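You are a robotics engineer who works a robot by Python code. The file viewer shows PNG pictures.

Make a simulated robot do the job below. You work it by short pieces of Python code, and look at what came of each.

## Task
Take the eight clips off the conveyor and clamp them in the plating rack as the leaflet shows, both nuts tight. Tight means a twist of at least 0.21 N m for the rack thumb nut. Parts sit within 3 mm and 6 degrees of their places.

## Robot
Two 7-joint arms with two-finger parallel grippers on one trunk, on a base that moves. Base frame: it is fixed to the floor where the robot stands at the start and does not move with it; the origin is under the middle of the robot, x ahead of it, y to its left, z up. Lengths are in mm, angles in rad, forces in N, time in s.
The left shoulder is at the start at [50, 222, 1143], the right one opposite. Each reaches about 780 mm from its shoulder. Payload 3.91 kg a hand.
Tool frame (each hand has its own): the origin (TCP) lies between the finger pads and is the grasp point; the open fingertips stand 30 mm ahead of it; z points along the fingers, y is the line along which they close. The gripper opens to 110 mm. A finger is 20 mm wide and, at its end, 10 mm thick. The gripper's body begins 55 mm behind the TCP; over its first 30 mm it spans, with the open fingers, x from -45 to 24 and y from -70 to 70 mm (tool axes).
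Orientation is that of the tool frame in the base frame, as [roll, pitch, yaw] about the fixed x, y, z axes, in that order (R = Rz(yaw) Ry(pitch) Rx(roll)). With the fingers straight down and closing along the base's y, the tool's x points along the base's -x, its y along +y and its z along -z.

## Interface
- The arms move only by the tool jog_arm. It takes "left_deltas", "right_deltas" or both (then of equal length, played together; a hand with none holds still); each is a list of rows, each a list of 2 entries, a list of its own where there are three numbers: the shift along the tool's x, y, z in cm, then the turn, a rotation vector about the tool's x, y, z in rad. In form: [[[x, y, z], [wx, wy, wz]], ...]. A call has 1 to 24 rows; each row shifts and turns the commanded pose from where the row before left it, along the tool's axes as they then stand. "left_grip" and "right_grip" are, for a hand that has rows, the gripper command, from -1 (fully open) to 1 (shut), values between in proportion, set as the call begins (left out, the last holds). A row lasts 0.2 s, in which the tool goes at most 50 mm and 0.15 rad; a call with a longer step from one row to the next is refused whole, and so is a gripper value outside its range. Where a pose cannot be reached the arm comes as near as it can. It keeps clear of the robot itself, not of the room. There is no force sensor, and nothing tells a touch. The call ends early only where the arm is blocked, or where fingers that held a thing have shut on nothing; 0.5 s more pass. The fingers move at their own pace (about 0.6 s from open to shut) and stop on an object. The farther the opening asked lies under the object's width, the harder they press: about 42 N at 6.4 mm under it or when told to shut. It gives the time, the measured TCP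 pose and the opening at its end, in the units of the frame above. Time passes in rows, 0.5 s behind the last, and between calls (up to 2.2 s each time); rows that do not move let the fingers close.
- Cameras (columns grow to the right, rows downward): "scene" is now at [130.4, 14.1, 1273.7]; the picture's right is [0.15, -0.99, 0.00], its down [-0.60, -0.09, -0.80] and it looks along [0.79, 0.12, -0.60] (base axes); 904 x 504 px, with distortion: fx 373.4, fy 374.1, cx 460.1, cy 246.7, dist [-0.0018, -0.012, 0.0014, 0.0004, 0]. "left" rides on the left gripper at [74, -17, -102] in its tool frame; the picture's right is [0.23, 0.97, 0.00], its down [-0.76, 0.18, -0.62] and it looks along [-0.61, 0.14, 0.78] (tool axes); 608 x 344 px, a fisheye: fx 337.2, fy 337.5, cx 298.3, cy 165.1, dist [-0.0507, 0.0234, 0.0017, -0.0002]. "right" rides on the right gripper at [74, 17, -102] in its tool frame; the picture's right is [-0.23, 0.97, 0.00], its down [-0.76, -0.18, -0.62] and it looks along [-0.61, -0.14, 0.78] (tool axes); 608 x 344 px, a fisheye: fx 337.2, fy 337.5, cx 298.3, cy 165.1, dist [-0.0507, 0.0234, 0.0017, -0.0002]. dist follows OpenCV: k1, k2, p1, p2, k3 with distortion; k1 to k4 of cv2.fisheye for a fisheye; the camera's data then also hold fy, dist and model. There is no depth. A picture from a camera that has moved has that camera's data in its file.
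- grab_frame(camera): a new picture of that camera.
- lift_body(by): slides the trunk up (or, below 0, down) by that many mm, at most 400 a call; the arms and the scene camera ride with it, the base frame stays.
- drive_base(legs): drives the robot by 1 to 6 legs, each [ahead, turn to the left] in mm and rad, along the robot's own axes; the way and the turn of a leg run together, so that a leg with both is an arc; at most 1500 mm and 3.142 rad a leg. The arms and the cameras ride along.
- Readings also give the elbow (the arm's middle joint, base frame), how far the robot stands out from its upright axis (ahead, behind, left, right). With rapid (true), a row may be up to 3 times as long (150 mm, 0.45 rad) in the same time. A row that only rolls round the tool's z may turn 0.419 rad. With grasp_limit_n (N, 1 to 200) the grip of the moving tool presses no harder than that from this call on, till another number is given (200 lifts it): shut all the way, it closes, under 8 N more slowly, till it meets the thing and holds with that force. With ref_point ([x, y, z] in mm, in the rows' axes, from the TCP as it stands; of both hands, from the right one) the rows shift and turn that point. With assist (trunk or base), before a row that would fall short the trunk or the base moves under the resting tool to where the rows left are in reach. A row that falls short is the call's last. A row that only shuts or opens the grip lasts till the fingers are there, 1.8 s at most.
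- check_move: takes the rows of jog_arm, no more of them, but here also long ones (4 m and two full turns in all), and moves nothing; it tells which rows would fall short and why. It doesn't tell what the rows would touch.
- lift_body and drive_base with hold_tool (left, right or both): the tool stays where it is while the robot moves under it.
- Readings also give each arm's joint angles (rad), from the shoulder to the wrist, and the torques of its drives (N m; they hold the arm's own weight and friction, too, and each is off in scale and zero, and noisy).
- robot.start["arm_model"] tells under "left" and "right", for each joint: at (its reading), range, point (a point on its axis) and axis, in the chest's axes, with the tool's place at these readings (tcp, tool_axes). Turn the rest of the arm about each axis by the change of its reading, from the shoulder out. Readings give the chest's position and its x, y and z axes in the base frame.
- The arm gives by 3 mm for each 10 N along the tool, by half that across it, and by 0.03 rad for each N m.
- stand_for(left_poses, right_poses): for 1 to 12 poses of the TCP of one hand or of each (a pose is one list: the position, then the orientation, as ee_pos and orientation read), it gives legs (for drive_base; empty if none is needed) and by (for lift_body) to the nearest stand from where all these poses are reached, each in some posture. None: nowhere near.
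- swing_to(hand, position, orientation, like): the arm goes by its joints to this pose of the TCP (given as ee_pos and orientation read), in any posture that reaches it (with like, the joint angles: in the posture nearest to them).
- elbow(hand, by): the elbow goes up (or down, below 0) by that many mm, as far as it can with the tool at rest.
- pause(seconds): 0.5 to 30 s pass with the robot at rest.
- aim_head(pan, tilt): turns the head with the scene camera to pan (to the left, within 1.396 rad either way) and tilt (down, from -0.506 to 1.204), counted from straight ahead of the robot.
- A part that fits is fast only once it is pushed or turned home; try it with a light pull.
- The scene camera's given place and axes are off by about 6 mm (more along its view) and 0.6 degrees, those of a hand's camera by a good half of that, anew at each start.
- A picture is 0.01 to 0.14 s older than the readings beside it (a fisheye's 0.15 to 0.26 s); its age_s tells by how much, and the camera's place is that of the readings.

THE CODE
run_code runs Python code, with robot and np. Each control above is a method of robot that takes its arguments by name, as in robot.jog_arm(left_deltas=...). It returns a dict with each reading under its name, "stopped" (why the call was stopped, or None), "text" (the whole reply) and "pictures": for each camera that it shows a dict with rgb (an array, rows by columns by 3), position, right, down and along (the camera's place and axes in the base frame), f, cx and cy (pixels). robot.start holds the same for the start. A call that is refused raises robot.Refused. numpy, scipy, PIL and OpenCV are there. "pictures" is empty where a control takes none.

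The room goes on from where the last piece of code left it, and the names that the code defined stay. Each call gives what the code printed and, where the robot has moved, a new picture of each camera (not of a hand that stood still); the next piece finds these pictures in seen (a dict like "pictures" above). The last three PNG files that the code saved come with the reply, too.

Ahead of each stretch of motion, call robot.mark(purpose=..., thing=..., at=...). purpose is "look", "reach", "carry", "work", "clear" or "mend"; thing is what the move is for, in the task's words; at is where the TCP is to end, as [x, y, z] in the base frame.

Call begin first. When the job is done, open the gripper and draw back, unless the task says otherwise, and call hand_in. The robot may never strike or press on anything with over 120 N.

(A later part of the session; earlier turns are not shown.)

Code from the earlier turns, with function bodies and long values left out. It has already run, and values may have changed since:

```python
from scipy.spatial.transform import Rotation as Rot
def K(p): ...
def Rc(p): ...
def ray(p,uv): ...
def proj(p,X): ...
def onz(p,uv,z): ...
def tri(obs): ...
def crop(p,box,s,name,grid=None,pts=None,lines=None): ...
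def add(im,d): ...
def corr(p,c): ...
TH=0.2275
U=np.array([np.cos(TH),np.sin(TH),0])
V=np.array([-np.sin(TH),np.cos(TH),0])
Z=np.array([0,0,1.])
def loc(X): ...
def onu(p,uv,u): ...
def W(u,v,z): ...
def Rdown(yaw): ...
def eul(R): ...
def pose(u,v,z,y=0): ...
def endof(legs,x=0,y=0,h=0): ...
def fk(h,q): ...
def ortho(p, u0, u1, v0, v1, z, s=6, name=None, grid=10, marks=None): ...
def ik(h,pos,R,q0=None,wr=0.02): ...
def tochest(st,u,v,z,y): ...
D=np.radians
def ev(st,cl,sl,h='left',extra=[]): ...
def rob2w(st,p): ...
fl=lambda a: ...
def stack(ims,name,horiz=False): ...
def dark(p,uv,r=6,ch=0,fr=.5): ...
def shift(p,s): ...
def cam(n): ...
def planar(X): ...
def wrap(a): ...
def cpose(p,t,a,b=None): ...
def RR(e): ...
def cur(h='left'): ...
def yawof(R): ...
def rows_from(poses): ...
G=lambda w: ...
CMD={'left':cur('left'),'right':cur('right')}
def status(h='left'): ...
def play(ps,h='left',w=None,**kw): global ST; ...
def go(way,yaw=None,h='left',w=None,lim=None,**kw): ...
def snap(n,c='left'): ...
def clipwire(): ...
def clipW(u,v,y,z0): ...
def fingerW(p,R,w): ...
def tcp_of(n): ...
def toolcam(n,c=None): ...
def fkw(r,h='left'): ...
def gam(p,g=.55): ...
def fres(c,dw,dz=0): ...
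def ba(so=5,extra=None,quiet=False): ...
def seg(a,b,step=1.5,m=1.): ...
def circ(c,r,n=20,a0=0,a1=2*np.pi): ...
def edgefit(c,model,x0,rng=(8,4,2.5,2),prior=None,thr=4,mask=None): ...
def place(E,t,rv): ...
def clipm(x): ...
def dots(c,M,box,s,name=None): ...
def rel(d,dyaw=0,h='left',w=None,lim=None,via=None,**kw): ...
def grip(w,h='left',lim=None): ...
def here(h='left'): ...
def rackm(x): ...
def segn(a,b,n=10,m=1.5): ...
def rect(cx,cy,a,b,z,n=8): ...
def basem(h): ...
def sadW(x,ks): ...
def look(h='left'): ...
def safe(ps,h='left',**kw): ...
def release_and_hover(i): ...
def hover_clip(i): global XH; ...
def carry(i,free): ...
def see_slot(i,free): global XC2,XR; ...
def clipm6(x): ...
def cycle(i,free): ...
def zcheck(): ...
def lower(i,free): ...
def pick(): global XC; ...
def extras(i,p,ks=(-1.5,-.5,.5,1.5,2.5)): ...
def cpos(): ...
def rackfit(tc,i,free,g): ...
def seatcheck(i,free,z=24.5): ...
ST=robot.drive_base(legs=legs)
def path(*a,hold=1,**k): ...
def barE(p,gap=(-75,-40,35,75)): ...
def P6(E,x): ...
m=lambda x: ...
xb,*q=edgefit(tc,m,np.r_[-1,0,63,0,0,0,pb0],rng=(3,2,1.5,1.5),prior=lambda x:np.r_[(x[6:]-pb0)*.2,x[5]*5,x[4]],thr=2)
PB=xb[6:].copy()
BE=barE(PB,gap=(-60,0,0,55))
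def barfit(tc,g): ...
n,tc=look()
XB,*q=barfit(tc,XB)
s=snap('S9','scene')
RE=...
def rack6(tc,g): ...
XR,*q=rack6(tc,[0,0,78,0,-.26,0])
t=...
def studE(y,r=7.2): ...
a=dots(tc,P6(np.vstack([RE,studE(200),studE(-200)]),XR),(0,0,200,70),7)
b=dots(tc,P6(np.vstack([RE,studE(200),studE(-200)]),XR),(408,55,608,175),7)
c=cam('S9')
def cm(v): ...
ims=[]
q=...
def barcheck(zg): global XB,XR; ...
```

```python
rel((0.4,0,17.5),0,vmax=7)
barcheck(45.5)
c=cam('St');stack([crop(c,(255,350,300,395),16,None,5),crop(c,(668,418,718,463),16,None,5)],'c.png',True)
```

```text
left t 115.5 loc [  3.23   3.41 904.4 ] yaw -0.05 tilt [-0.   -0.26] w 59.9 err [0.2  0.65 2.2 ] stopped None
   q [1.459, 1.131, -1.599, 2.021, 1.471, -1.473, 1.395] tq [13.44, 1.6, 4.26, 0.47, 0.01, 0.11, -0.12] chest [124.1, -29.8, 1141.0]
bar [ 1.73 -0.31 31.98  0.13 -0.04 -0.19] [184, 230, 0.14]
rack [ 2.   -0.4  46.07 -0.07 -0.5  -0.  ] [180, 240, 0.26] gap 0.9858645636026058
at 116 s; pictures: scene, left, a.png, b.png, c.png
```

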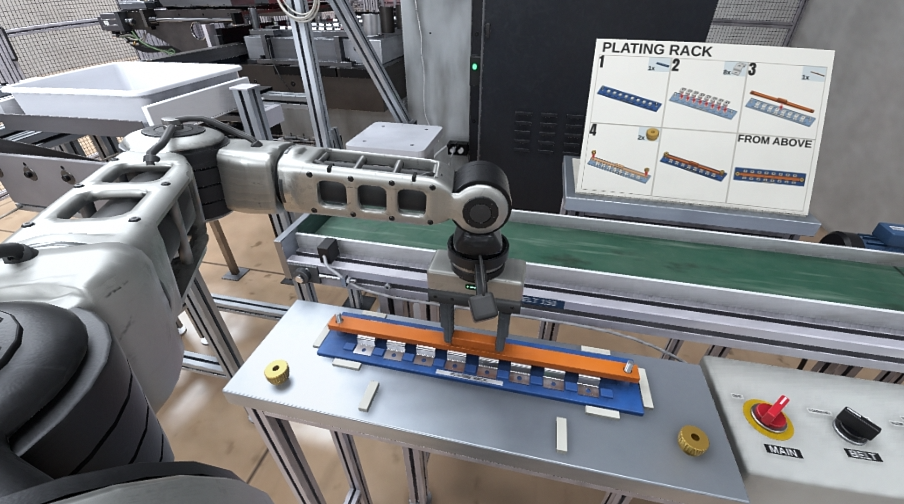

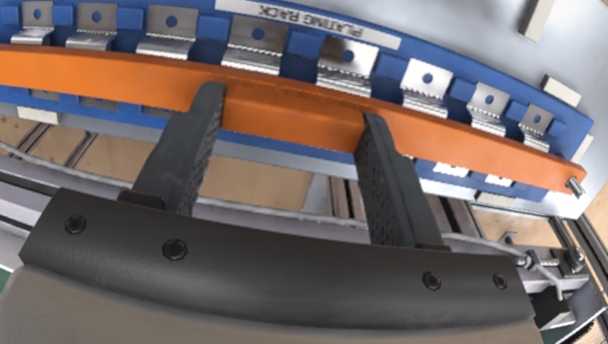

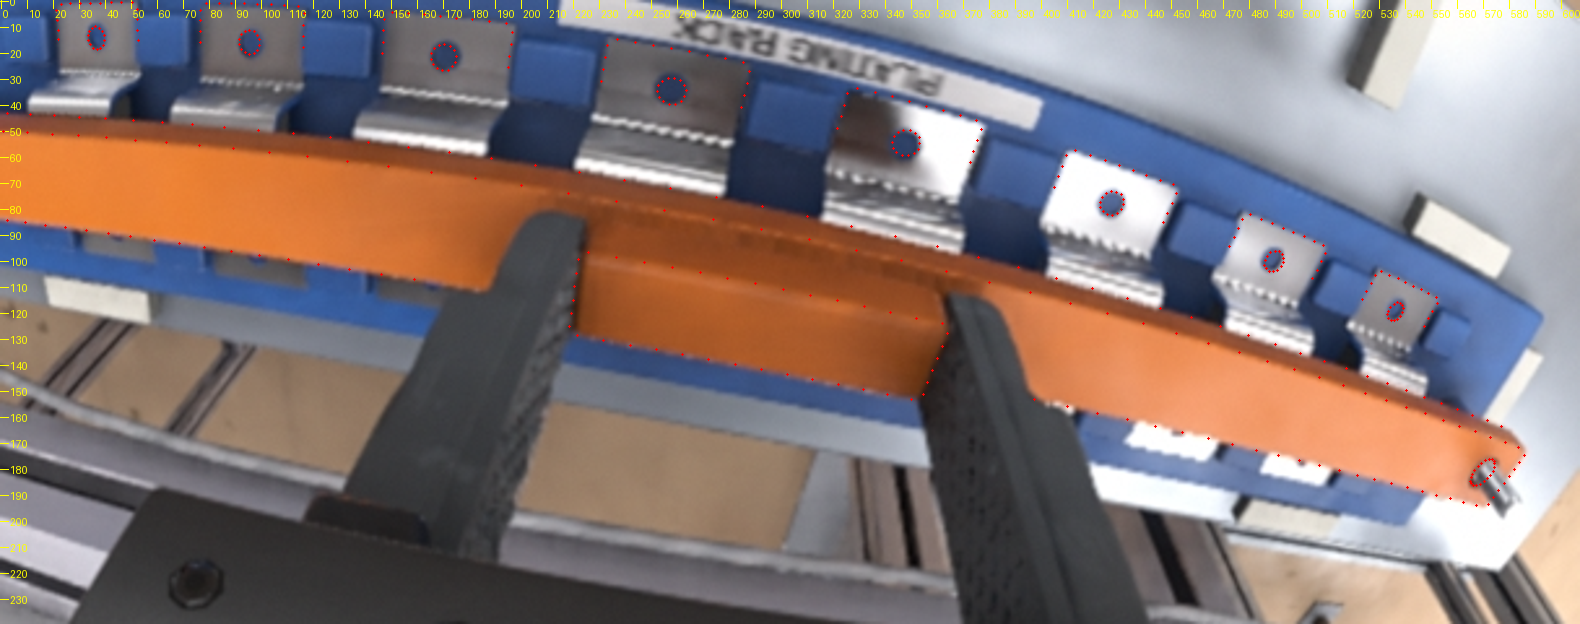

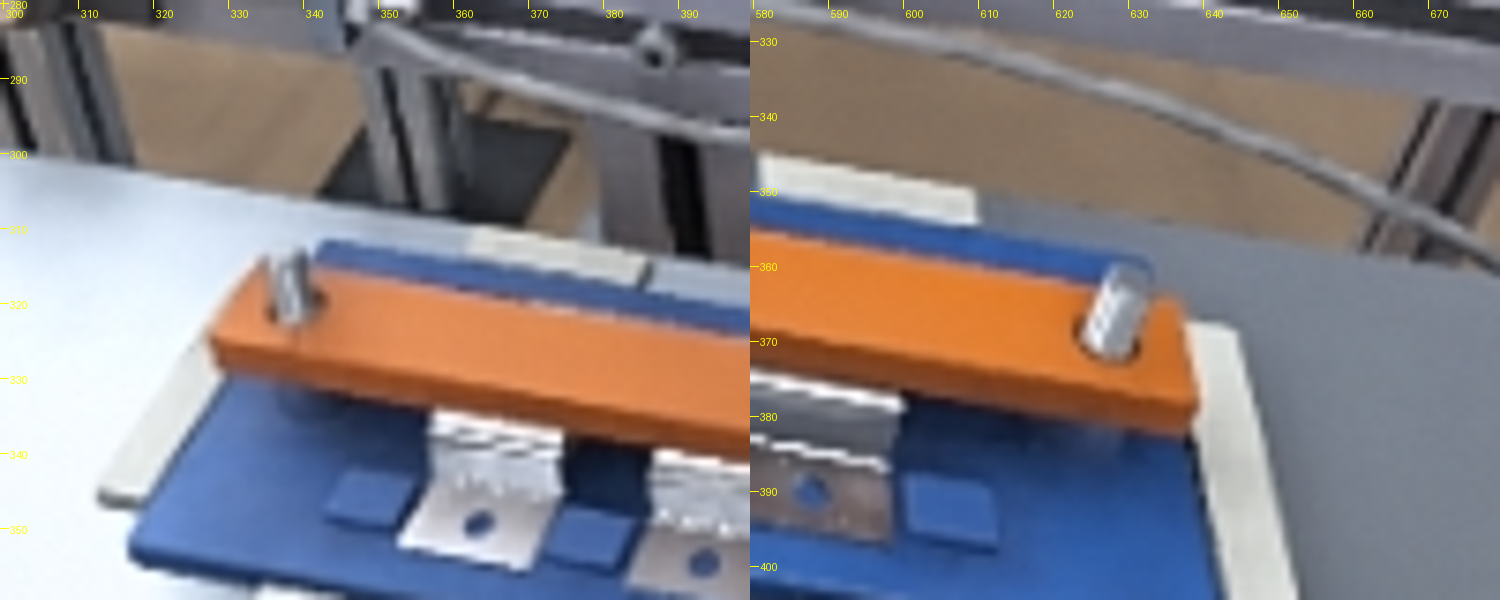

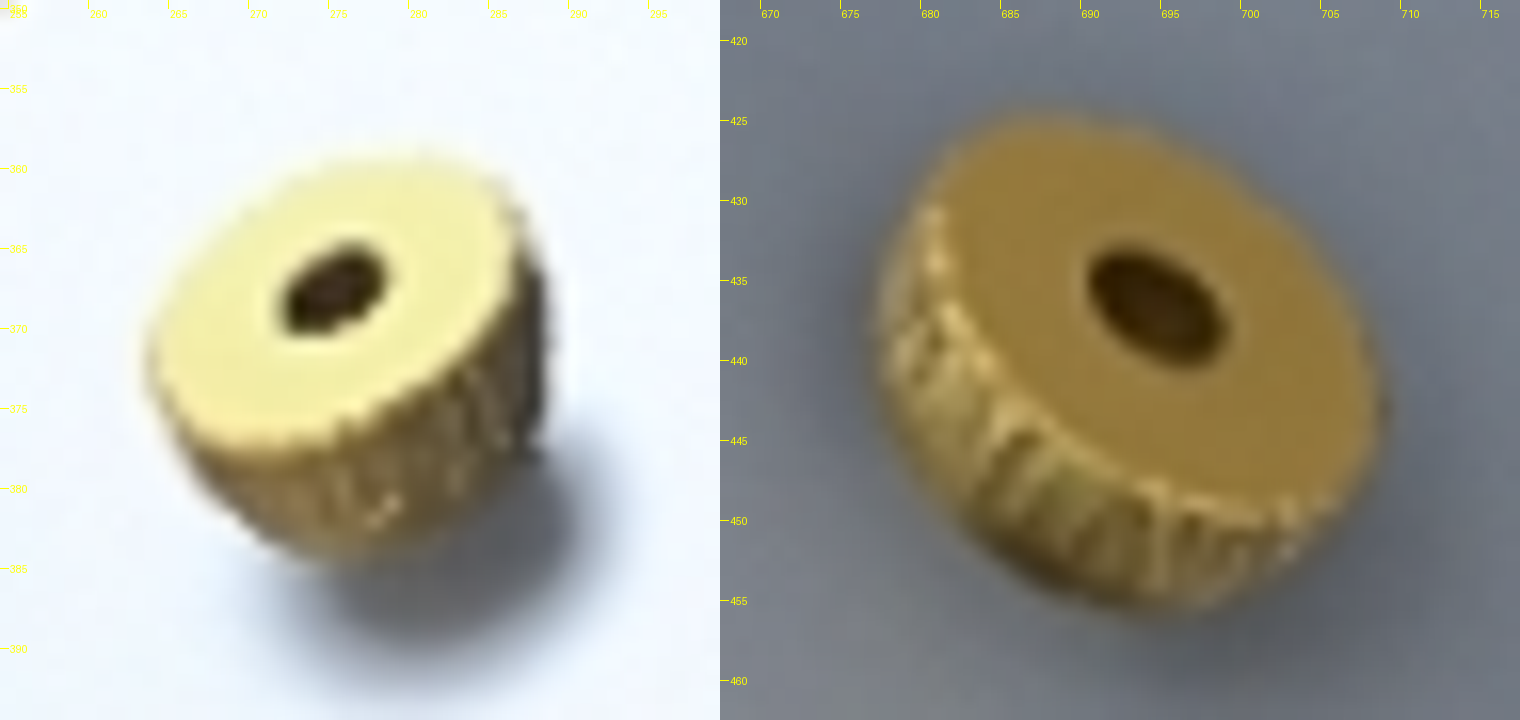

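```python
p,R=CMD['left'];Rt=Rot.from_rotvec(U*D(-.22)).as_matrix();print((Rt@R)[:,2]@V*57.3)
CMD['left']=(p+1.0*Z,Rt@R)
NUT={'R':np.array([-66.3,-264.9]),'L':np.array([-82.6,254.2])}
a=here()
ps=path(*CMD['left'],[W(a[0],a[1],955),W(*NUT['R'],945),W(*NUT['R'],905)],Rdown(TH+D(50)),blend=30,vmax=42,rs=(.12,.97))
ck=robot.check_move(left_deltas=rows_from(ps))['text'];print(ck)
k=next(i for i,(p,R) in enumerate(ps) if p[2]>922);print(k,len(ps),loc(ps[k][0]))
x,y,h=cpos();st=(*loc([x,y,0])[:2],h-TH,1142)
for z in(945,875):
    q,e,mg=ik('left',*tochest(st,*NUT['R'],z,D(50)),q0=ST['left_joint angles']);pp=fk('left',q)[2];print(q,'elbow',pp[3],'wrist',pp[5])
print(fk('right',ST['right_joint angles'])[0])
```

```text
-0.2200156648725959
every row is in reach
2 14 [  3.03   2.76 929.04]
[ 1.64  0.22 -1.69  1.47  1.65 -1.47  2.61] elbow [344.29 267.    19.39] wrist [456.06   2.12  -7.  ]
[ 1.38  0.21 -1.56  1.43  1.39 -1.51  2.6 ] elbow [339.68 265.54 -56.53] wrist [456.06   2.12 -77.  ]
[ 384.75 -122.83   12.22]
at 116 s; pictures: scene
```

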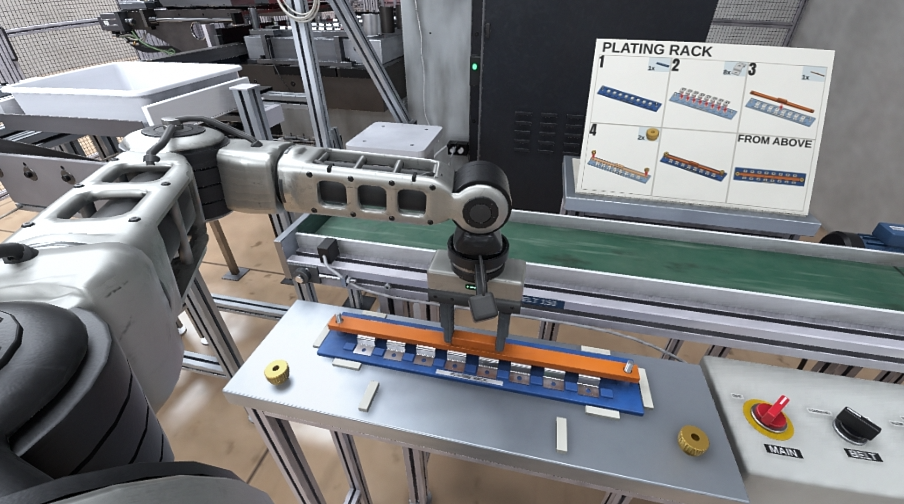

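```python
ps=path(*CMD['left'],[W(a[0],a[1],950),W(*NUT['R'],930),W(*NUT['R'],905)],Rdown(TH+D(56)),blend=30,vmax=42,rs=(.12,.97))
k=next(i for i,(p,R) in enumerate(ps) if p[2]>922)
assert 'every row' in robot.check_move(left_deltas=rows_from(ps))['text']
robot.mark(purpose='clear',thing='clamp bar',at=fl(ps[k][0]))
grip(68);play(ps[:k+1])
robot.mark(purpose='reach',thing='rack thumb nut',at=fl(W(*NUT['R'],875)))
play(ps[k:],w=42)
def nutE(r=14.8,hr=3.8,hh=18): return np.vstack([circ((0,0,0),r,50),circ((0,0,0),hr,24),circ((0,0,hh),r,16,-1.2,.9)])
n,tc=look();g=onz(tc,[dark(tc,proj(tc,[0,0,46])[0],14)],46)[0];print(g)
m=lambda x:place(nutE(*x[3:]),x[:3],[0,0,0])
zn=(tcp_of(n)[0][2]+cur()[0][2])/2-859
XN,*q=edgefit(tc,m,[*g,14.8,3.8,18],rng=(4,2,2),prior=lambda x:[(x[2]-zn)*10]);print(XN,q)
dots(tc,m(XN),(215,40,385,160),8,'a.png')
```

```text
left t 116.3 loc [  2.72   3.43 903.9 ] yaw 0.06 tilt [ 0.   -0.26] w 68.5 err [-0.31  0.67  0.7 ] stopped None
   q [1.457, 1.131, -1.599, 2.021, 1.47, -1.471, 1.395] tq [13.14, 0.73, 4.31, 1.3, 0.0, 0.14, -0.07] chest [124.2, -29.7, 1140.9]
left t 117.2 loc [  3.91   3.25 933.8 ] yaw -0.05 tilt [-0.   -0.26] w 68.5 err [1.02 1.02 1.45] stopped None
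   q [1.506, 1.138, -1.555, 2.033, 1.527, -1.541, 1.395] tq [13.91, 0.02, 4.51, 0.32, 0.09, 0.06, -0.14] chest [124.3, -29.7, 1140.9]
left t 119.3 loc [ -64.63 -265.31  905.7 ] yaw 55.98 tilt [-0.12  0.29] w 42.6 err [ 1.67 -0.41  0.7 ] stopped None
   q [1.477, 0.216, -1.599, 1.443, 1.489, -1.515, 2.707] tq [19.18, -0.84, 4.46, 0.59, -0.1, 0.19, -0.16] chest [122.8, -29.7, 1143.8]
[ 0.79  0.56 46.  ]
[ 0.08  0.74 47.4  14.52  4.18 12.52] [81, 90, 0.18]
at 119 s; pictures: scene, left, a.png
```

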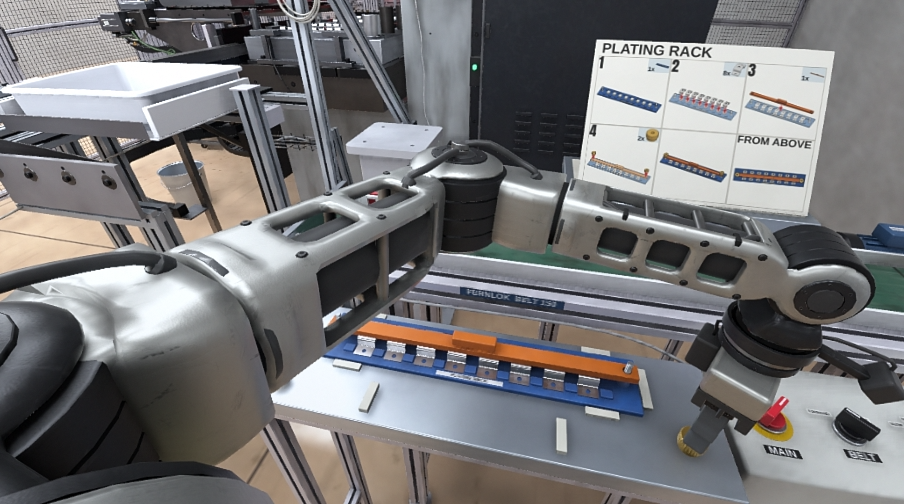

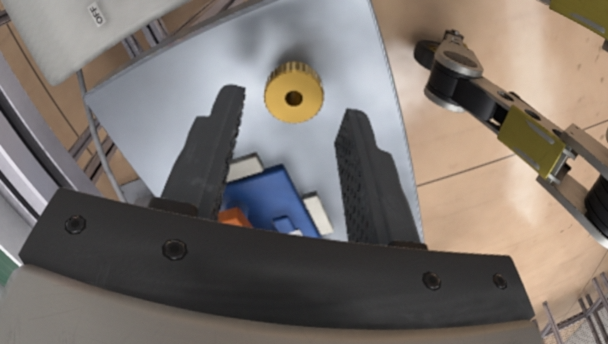

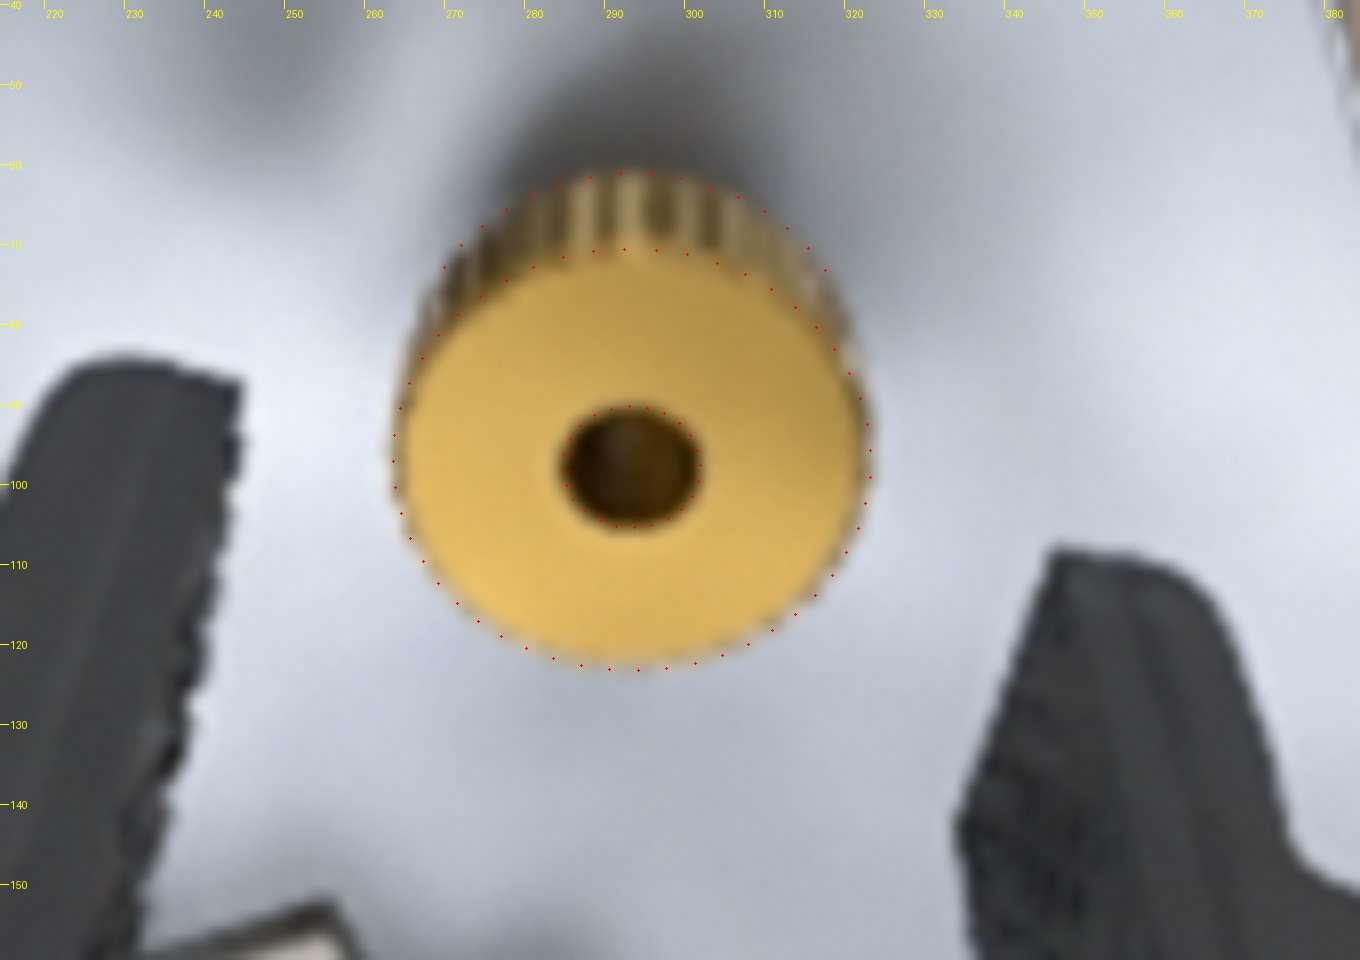

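```python
rel((.4,.6,29.7),0,vmax=14,hold=0)
grip(0,lim=25)
NE=nutE(14.52,4.18,12.5)
def nutfit(tc,g,wz=1):return edgefit(tc,lambda x:place(NE,x,[0,0,0]),g,rng=(4,2,2),prior=lambda x:[(x[2]-g[2])*wz])
n,tc=look();XN,*q=nutfit(tc,[0,0,17.6]);print(XN,q,loc(tcp_of(n)[0]));ZG=(tcp_of(n)[0][2]+cur()[0][2])/2
im1=dots(tc,place(NE,XN,[0,0,0]),(215,60,385,190),4.5)
assert 27<ST['left_width']<31
STUD={'R':np.array([1.2,-197.6]),'L':np.array([1.7,202.6])}
a=here();robot.mark(purpose='carry',thing='rack thumb nut',at=fl(W(*STUD['R'],918)))
safe(path(*CMD['left'],[W(a[0],a[1],957),W(*STUD['R'],957)],Rdown(TH+D(63)),blend=40,vmax=35))
n,tc=look();XN,*q=nutfit(tc,XN);print(XN,q,loc(tcp_of(n)[0]))
im1.save('b.png');dots(tc,place(NE,XN,[0,0,0]),(190,0,460,190),5.8,'a.png')
```

```text
left t 120.4 loc [ -66.21 -263.71  875.1 ] yaw 55.87 tilt [-0.12  0.29] w 42.6 err [ 0.81  1.19 -0.2 ] stopped None
   q [1.424, 0.215, -1.627, 1.435, 1.442, -1.47, 2.705] tq [19.8, 0.01, 4.36, 1.7, -0.08, 0.21, -0.1] chest [122.7, -29.8, 1143.8]
left t 121.1 loc [ -66.16 -263.52  874.8 ] yaw 55.87 tilt [-0.12  0.29] w 29.2 err [ 0.86  1.38 -0.5 ] stopped None
   q [1.422, 0.215, -1.627, 1.435, 1.44, -1.47, 2.705] tq [19.98, -0.41, 4.54, 1.35, -0.05, 0.14, -0.1] chest [122.7, -29.7, 1143.8]
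[-1.    0.41 19.13] [72, 90, 0.35] [ -67.02 -262.82  874.71]
left t 122.7 loc [   2.8  -197.98  957.3 ] yaw 62.86 tilt [-0.    0.07] w 28.8 err [ 1.6  -0.38  0.3 ] stopped None
   q [1.557, 0.457, -1.536, 1.515, 1.557, -1.6, 2.655] tq [20.32, -0.74, 4.45, 0.19, -0.05, 0.07, -0.13] chest [122.8, -29.7, 1143.5]
[ 0.25  0.07 17.45] [57, 90, 0.47] [   3.46 -197.02  957.  ]
at 123 s; pictures: scene, left, b.png, a.png
```

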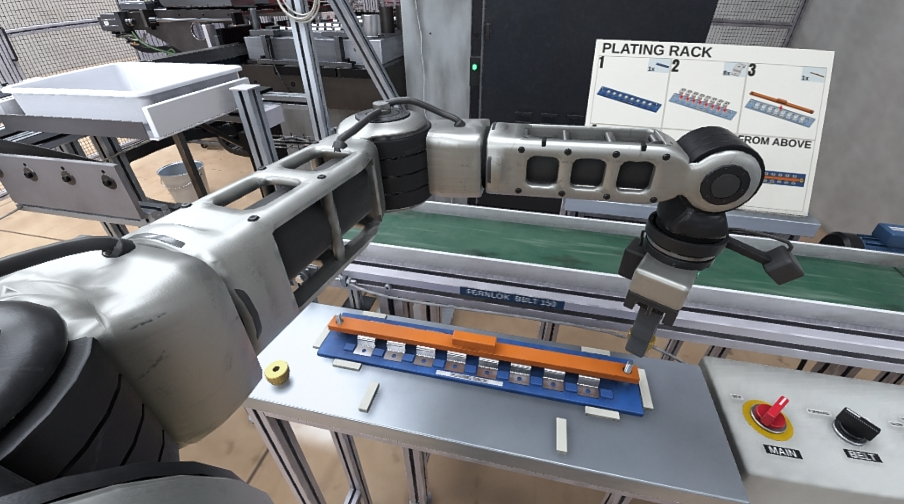

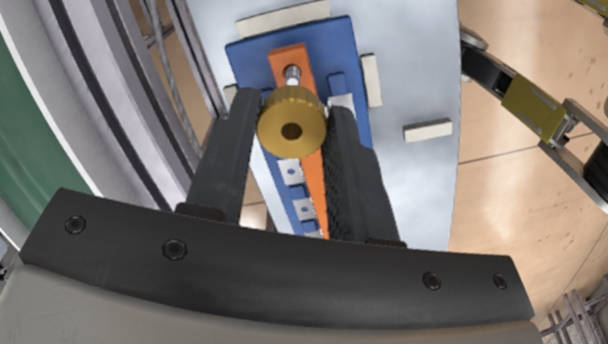

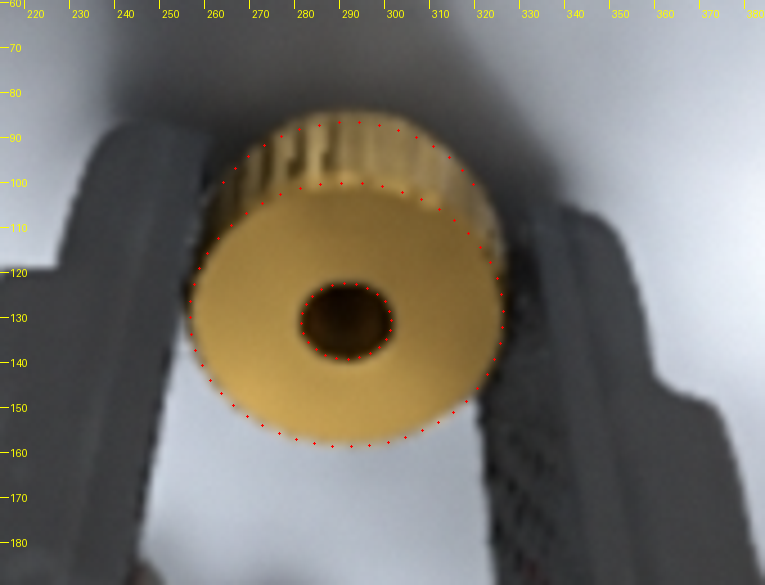

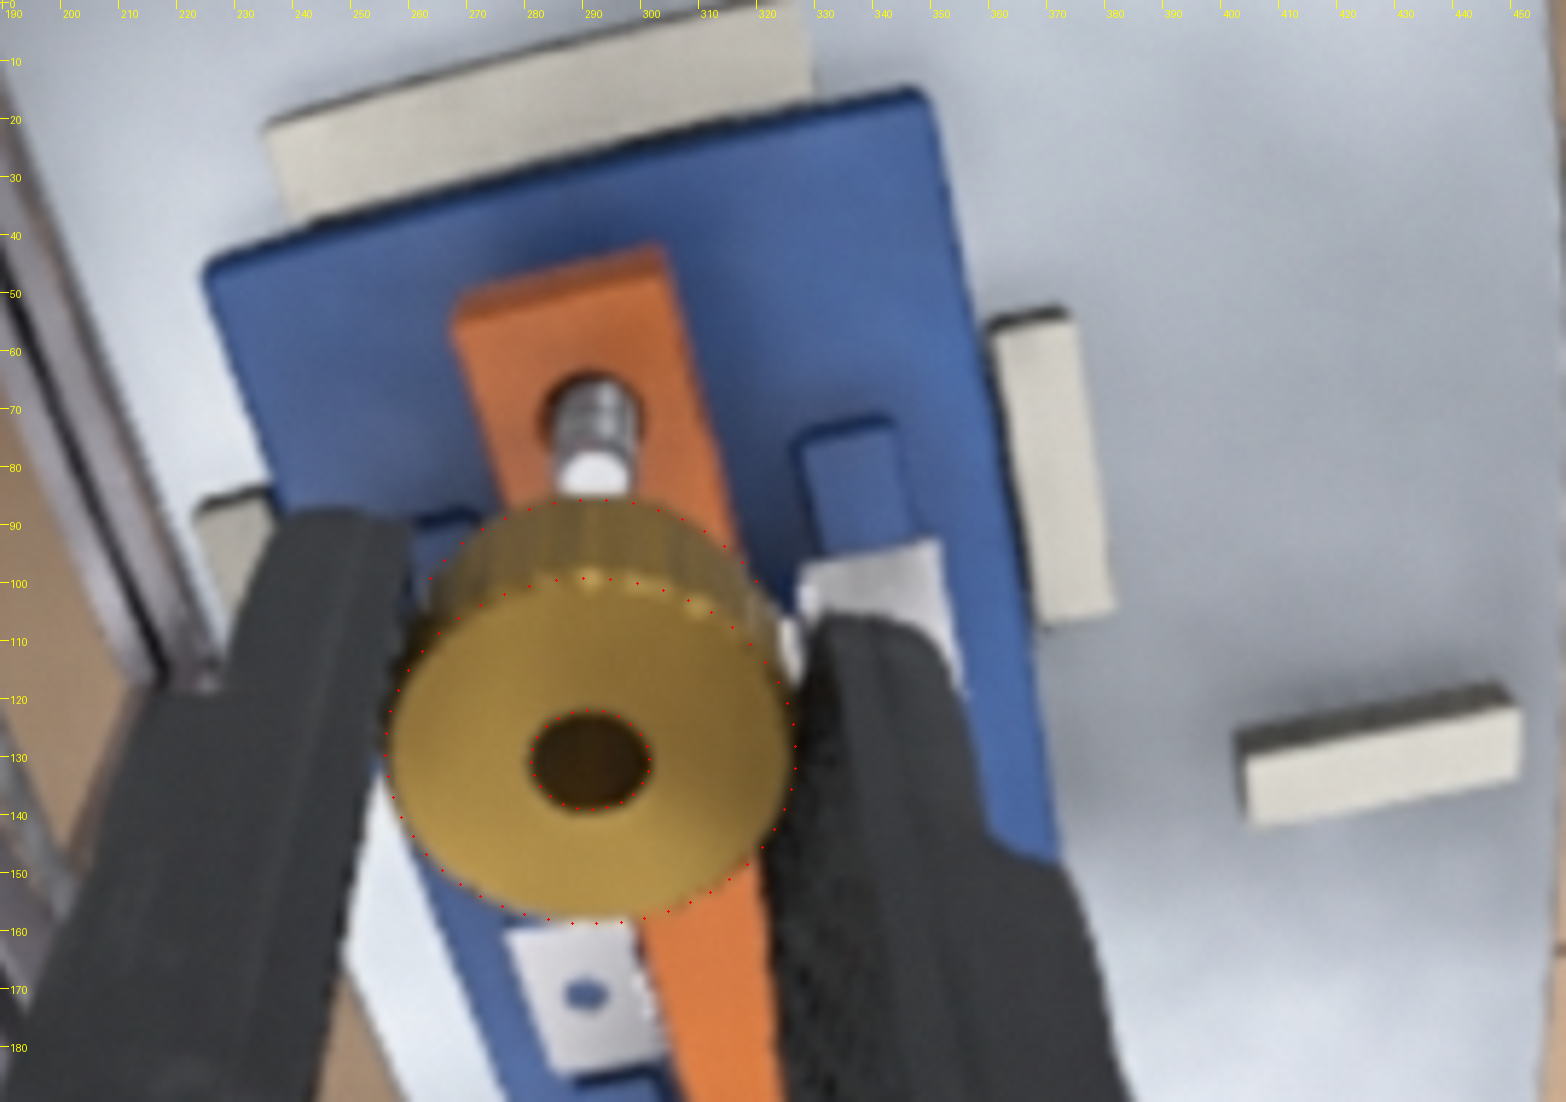

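```python
# stud frame in tool axes: +x toward the rack's end, z down from the bar's top
def endE(pw=41.0,pe=18.5,ln=(22,55)): return np.vstack([segn((pe-2,-pw,23.4),(-ln[0],-pw,23.4),16),segn((pe-2,pw,23.4),(-ln[1],pw,23.4),30),segn((pe,-pw+1,23.4),(pe,pw-1,23.4),30)])
BEND=np.vstack([segn((14,-10.8,0),(-10,-10.8,0),12),segn((14,10.8,0),(-15,10.8,0),14),segn((14,-10.8,0),(14,10.8,0),10),circ((0,0,0),4.6,16,-1.8,1.4)])
def P4(E,x): return place(E,x[:3],[0,0,x[3]/57.296])
zb=957.15-871.4
xb,*q=edgefit(tc,lambda x:P4(BEND,x),[0,0,zb,-27],rng=(4,2,1.5),prior=lambda x:[(x[2]-zb)*20]);print('bar',xb,q)
xp,*q=edgefit(tc,lambda x:P4(endE(x[4]),x),[*xb,41],rng=(3,2,1.2),prior=lambda x:[(x[2]-zb)*20]);print('plate',xp,q)
def stE(x): return place(np.vstack([circ((0,0,-15.6),x[3],12,-1.7,1.3),segn((x[2]*.21,x[2]*.98,-1),(x[2]*.21,x[2]*.98,-15),10),segn((-x[2]*.21,-x[2]*.98,-1),(-x[2]*.21,-x[2]*.98,-15),10),circ((0,0,0),x[2],10,-1.6,1.2)]),[x[0],x[1],zb],[0,0,0])
xs,*q=edgefit(tc,stE,[*xp[:2],3.9,3.3],rng=(2,1.5,1.2));print('stud',xs,q)
dots(tc,np.vstack([P4(BEND,xb),P4(endE(xp[4]),xp),stE(xs)]),(210,5,380,130),9,'a.png')
print(onz(tc,[dark(tc,(291.5,131),16)],17.5))
```

```text
bar [  0.3   -1.29  85.75 -27.49] [39, 52, 0.23]
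plate [  1.36  -1.24  85.75 -27.77  41.82] [67, 76, 0.23]
stud [ 1.7  -1.39  4.48  3.17] [31, 42, 0.12]
[[ 0.19  0.1  17.5 ]]
at 123 s; pictures: a.png
```

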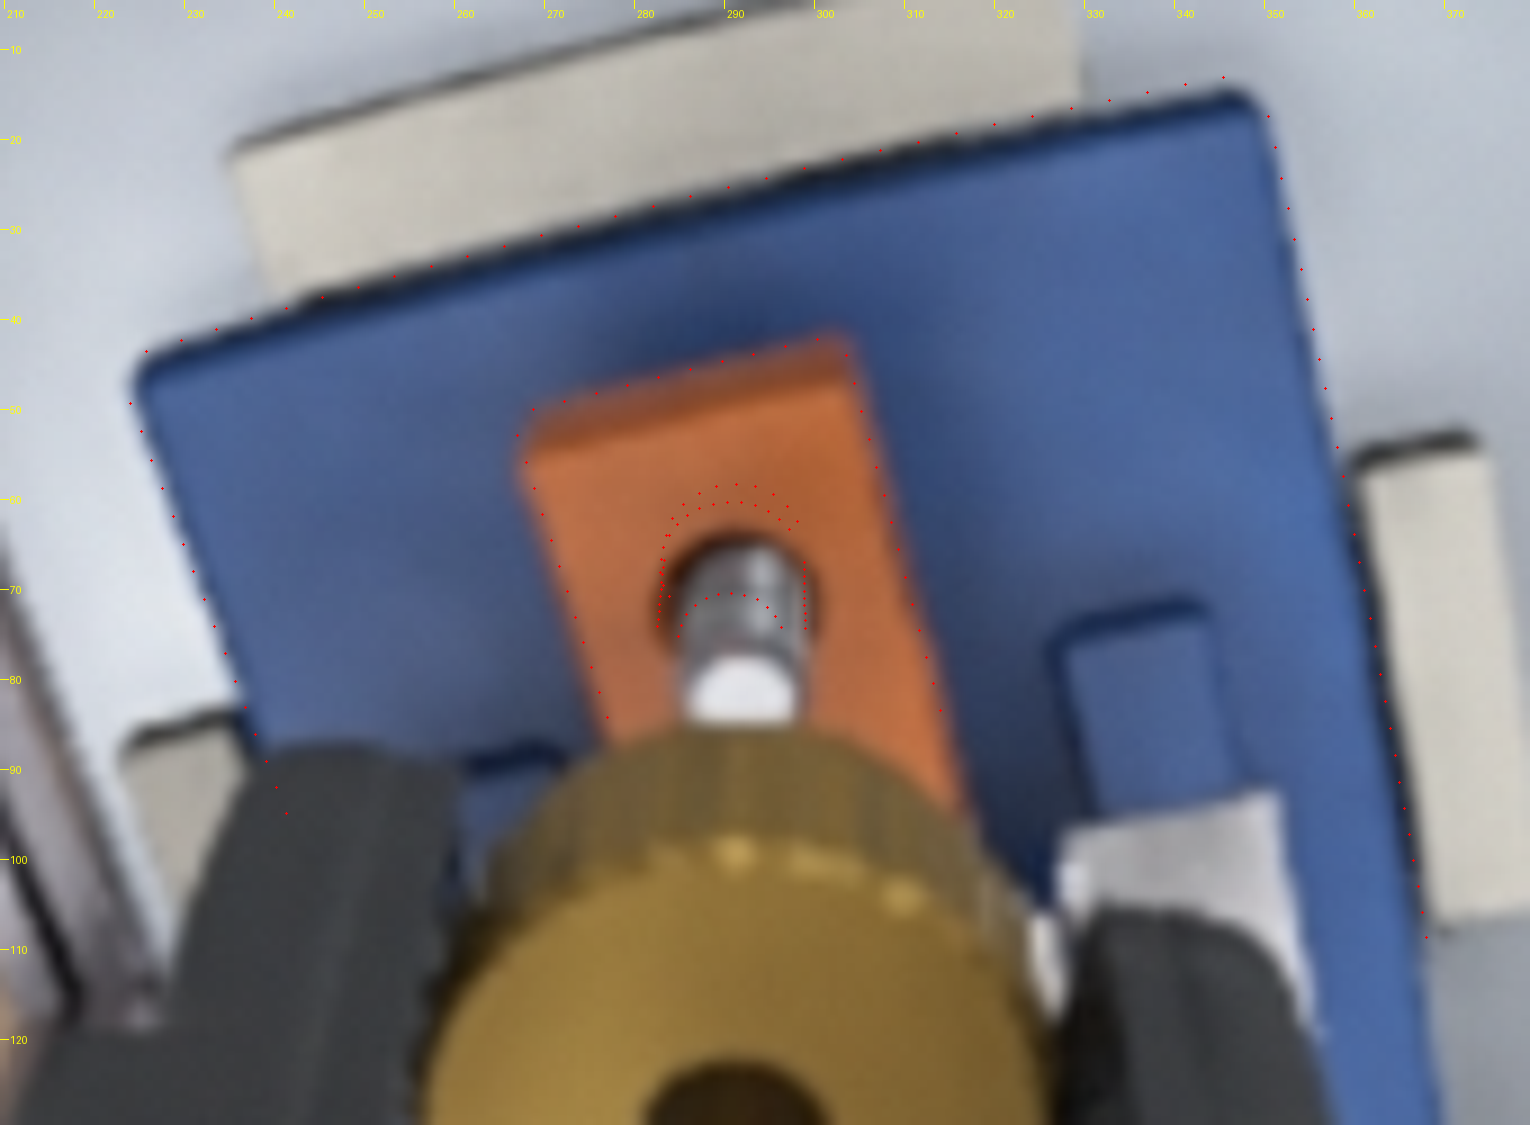

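```python
g=onz(tc,[(291.2,71.3)],zb)[0];print(g,onz(tc,[(292,82.5)],zb-15.6))
BEND=np.vstack([segn((14,-10.8,0),(-10,-10.8,0),12),segn((14,10.8,0),(-15,10.8,0),14),segn((14,-10.8,0),(14,10.8,0),10),segn((14,-10.8,9.5),(14,10.8,9.5),10),circ((0,0,0),4.8,16,-1.8,1.4)])
xb,*q=edgefit(tc,lambda x:P4(BEND,x),[*g,-27.5],rng=(2,1.5,1.5),prior=lambda x:[(x[2]-zb)*20]);print('bar',xb,q)
xs,*q=edgefit(tc,stE,[*g[:2],3.9,3.3],rng=(1.2,1.2,1));print('stud',xs,q)
xp,*q=edgefit(tc,lambda x:P4(endE(x[4],x[5]),x),[*xs[:2],zb,-27.5,41.5,22],rng=(2,2,1.2),prior=lambda x:[(x[2]-zb)*20,((x[:2]-xs[:2])@[.887,-.46])*20]);print('plate',xp,q)
dots(tc,np.vstack([P4(BEND,xb),P4(endE(*xp[4:]),xp),stE(xs)]),(240,15,350,100),14,'a.png')
```

```text
[-2.05 -0.51 85.75] [[-2.14  0.2  70.15]]
bar [ -2.49  -0.17  85.75 -27.86] [53, 62, 0.26]
stud [-2.26  0.07  3.96  3.14] [39, 42, 0.07]
plate [ -2.07   0.44  85.75 -27.44  41.77  22.33] [63, 76, 0.14]
at 123 s; pictures: a.png
```

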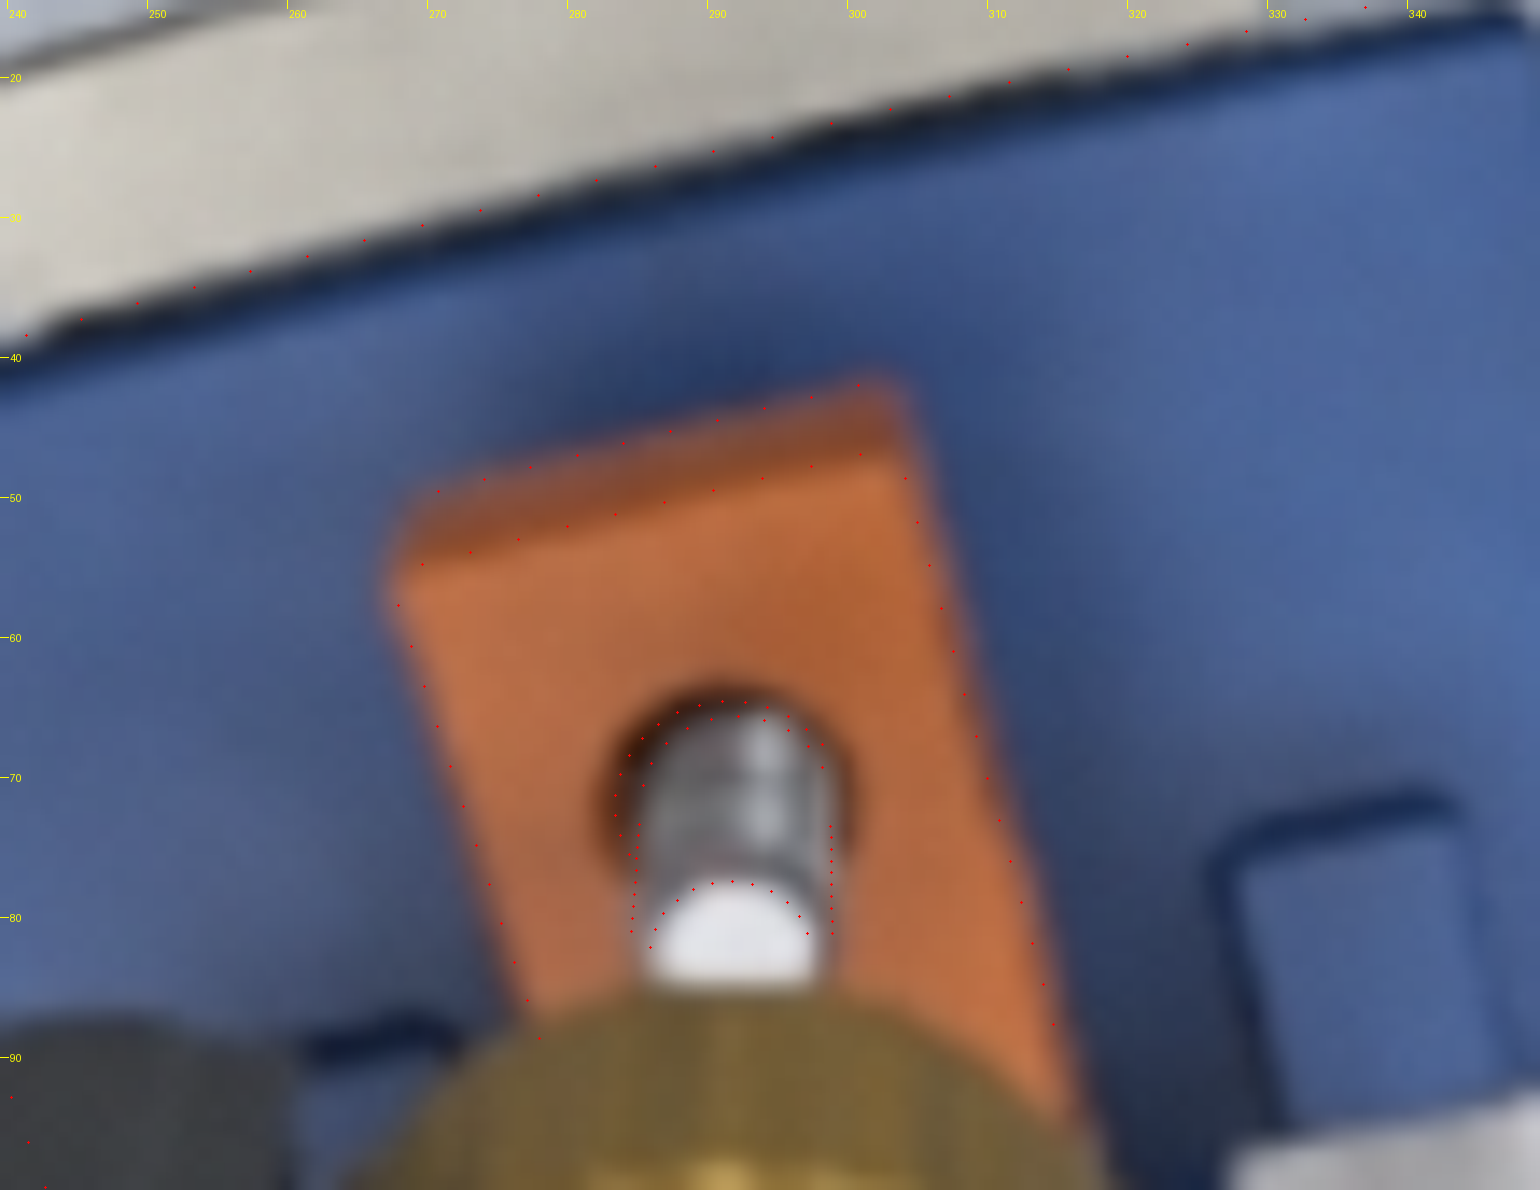

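```python
PE=endE(41.77,22.33,ln=(5,35))
rel((-2.45,0,31),0,vmax=12)
def studcheck(zg,ang=-27.5,g=(0,0),name='a.png'):
    global XN
    n,tc=look();XN,*q=nutfit(tc,XN,3);print('nut',XN,q,'tcp',loc(tcp_of(n)[0]))
    xb,*q=edgefit(tc,lambda x:P4(BEND[np.r_[0:3,12:15,26:46]],x),[*g,zg,ang],rng=(2,1.5,1.5),prior=lambda x:[(x[2]-zg)*20]);print('bar',xb,q)
    xp,*q=edgefit(tc,lambda x:P4(PE,x),[*g,zg,ang],rng=(4,2,1.2),prior=lambda x:[(x[2]-zg)*.2]);print('plate',xp,q)
    dots(tc,np.vstack([P4(BEND,xb),P4(PE,xp),place(NE,XN,[0,0,0])]),(190,5,420,170),6,name)
    return tc
studcheck(54.75)
s=snap('St','scene');crop(s,(595,320,675,390),12,'b.png',5)
```

```text
left t 124.0 loc [   4.57 -195.21  925.  ] yaw 62.86 tilt [-0.    0.07] w 28.8 err [ 2.25  0.21 -1.  ] stopped None
   q [1.499, 0.463, -1.559, 1.517, 1.508, -1.55, 2.651] tq [21.32, -0.44, 4.89, 1.09, 0.04, 0.12, -0.04] chest [122.8, -29.7, 1143.5]
nut [ 0.23  0.08 17.51] [59, 90, 0.41] tcp [   3.54 -194.5   926.18]
bar [  1.69   0.58  54.75 -28.84] [22, 26, 0.25]
plate [  2.52   0.58  54.28 -26.96] [76, 76, 0.08]
at 124 s; pictures: scene, left, a.png, b.png
```

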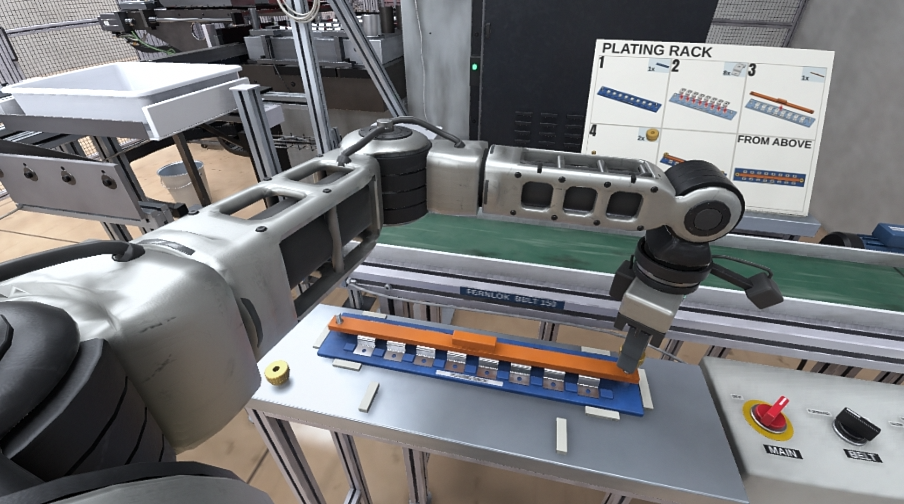

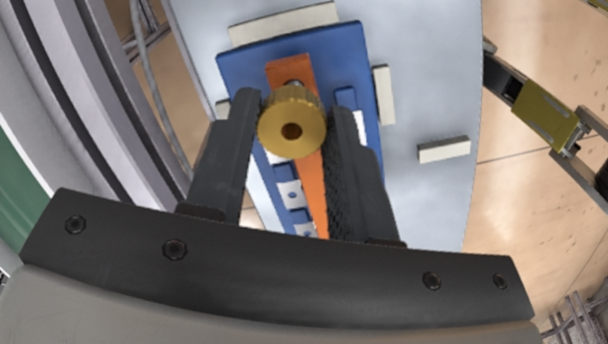

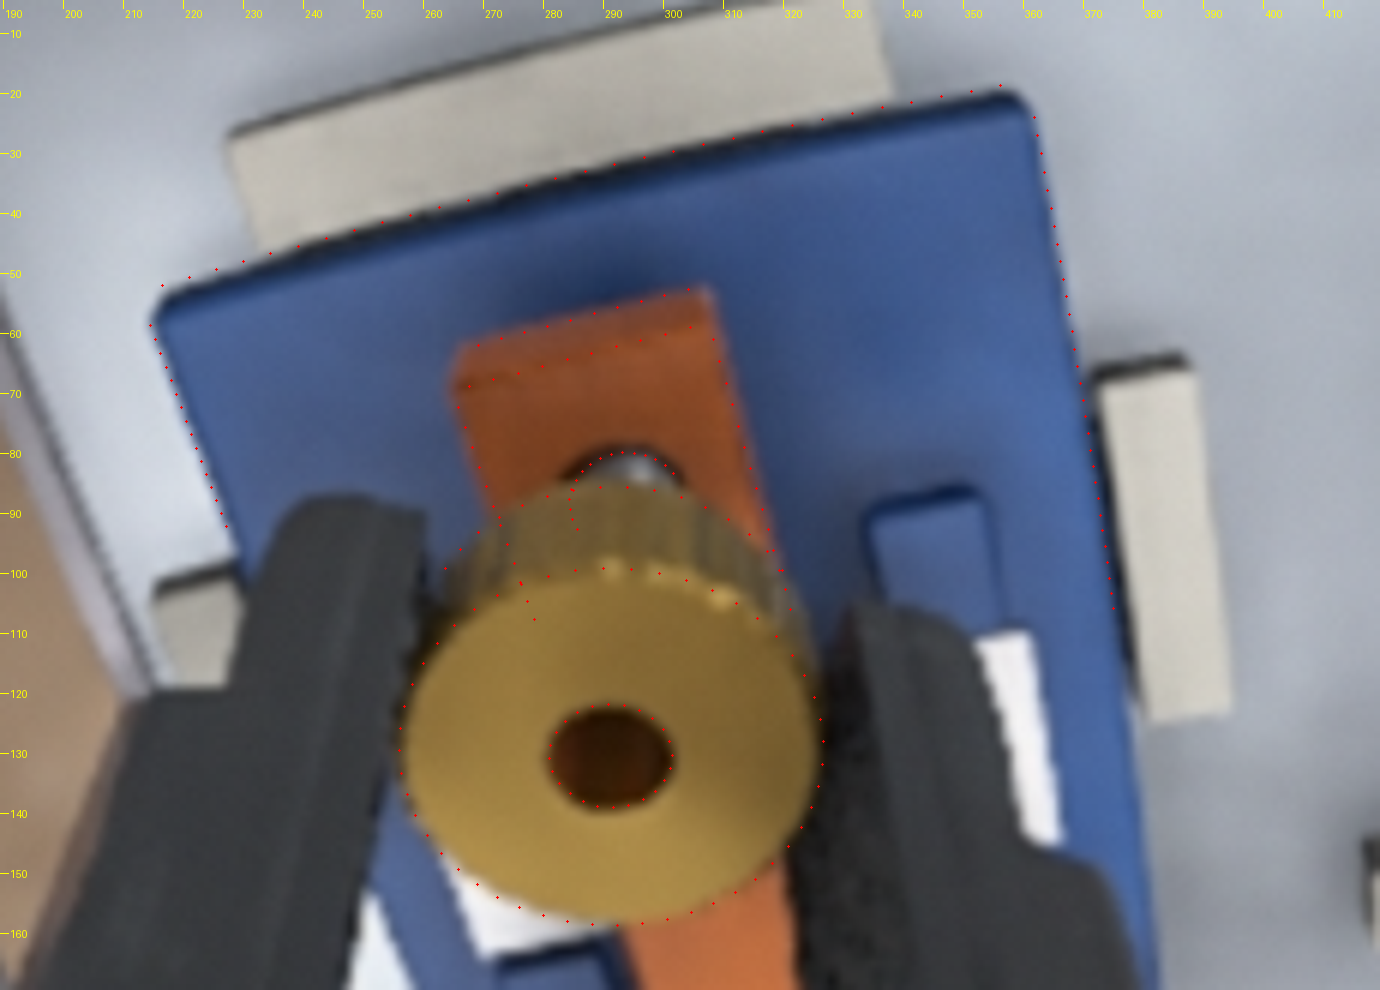

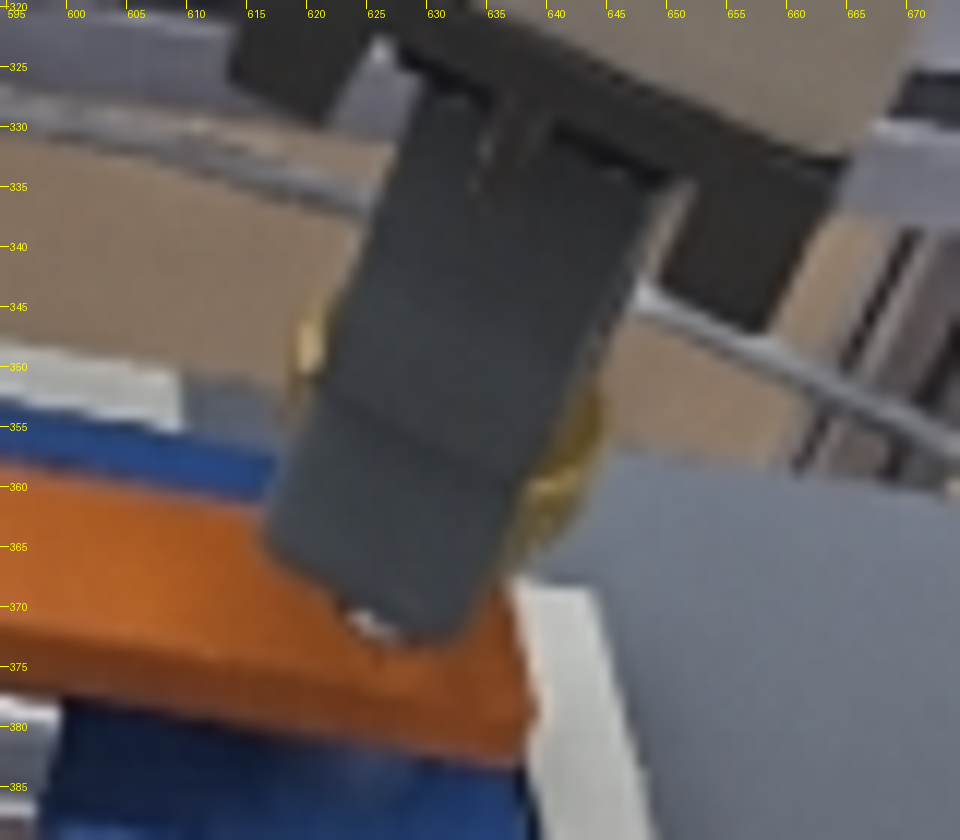

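```python
tc=studcheck(54.5,g=(2,.5))
s=snap('St','scene');c=s
def cyl(u,v,z0,z1,r): return np.vstack([place(circ((0,0,z),r,40),W(u,v,0),[0,0,0]) for z in(z0,z1)])
dots(c,cyl(1.03,-197.4,908.3,895.5,15),(605,330,660,385),16,'b.png')
```

```text
nut [ 0.19  0.12 17.59] [64, 90, 0.51] tcp [   3.54 -194.5   926.18]
bar [  2.1    0.15  54.5  -26.59] [27, 26, 0.19]
plate [  2.62   0.63  54.14 -27.3 ] [70, 76, 0.12]
at 124 s; pictures: a.png, b.png
```

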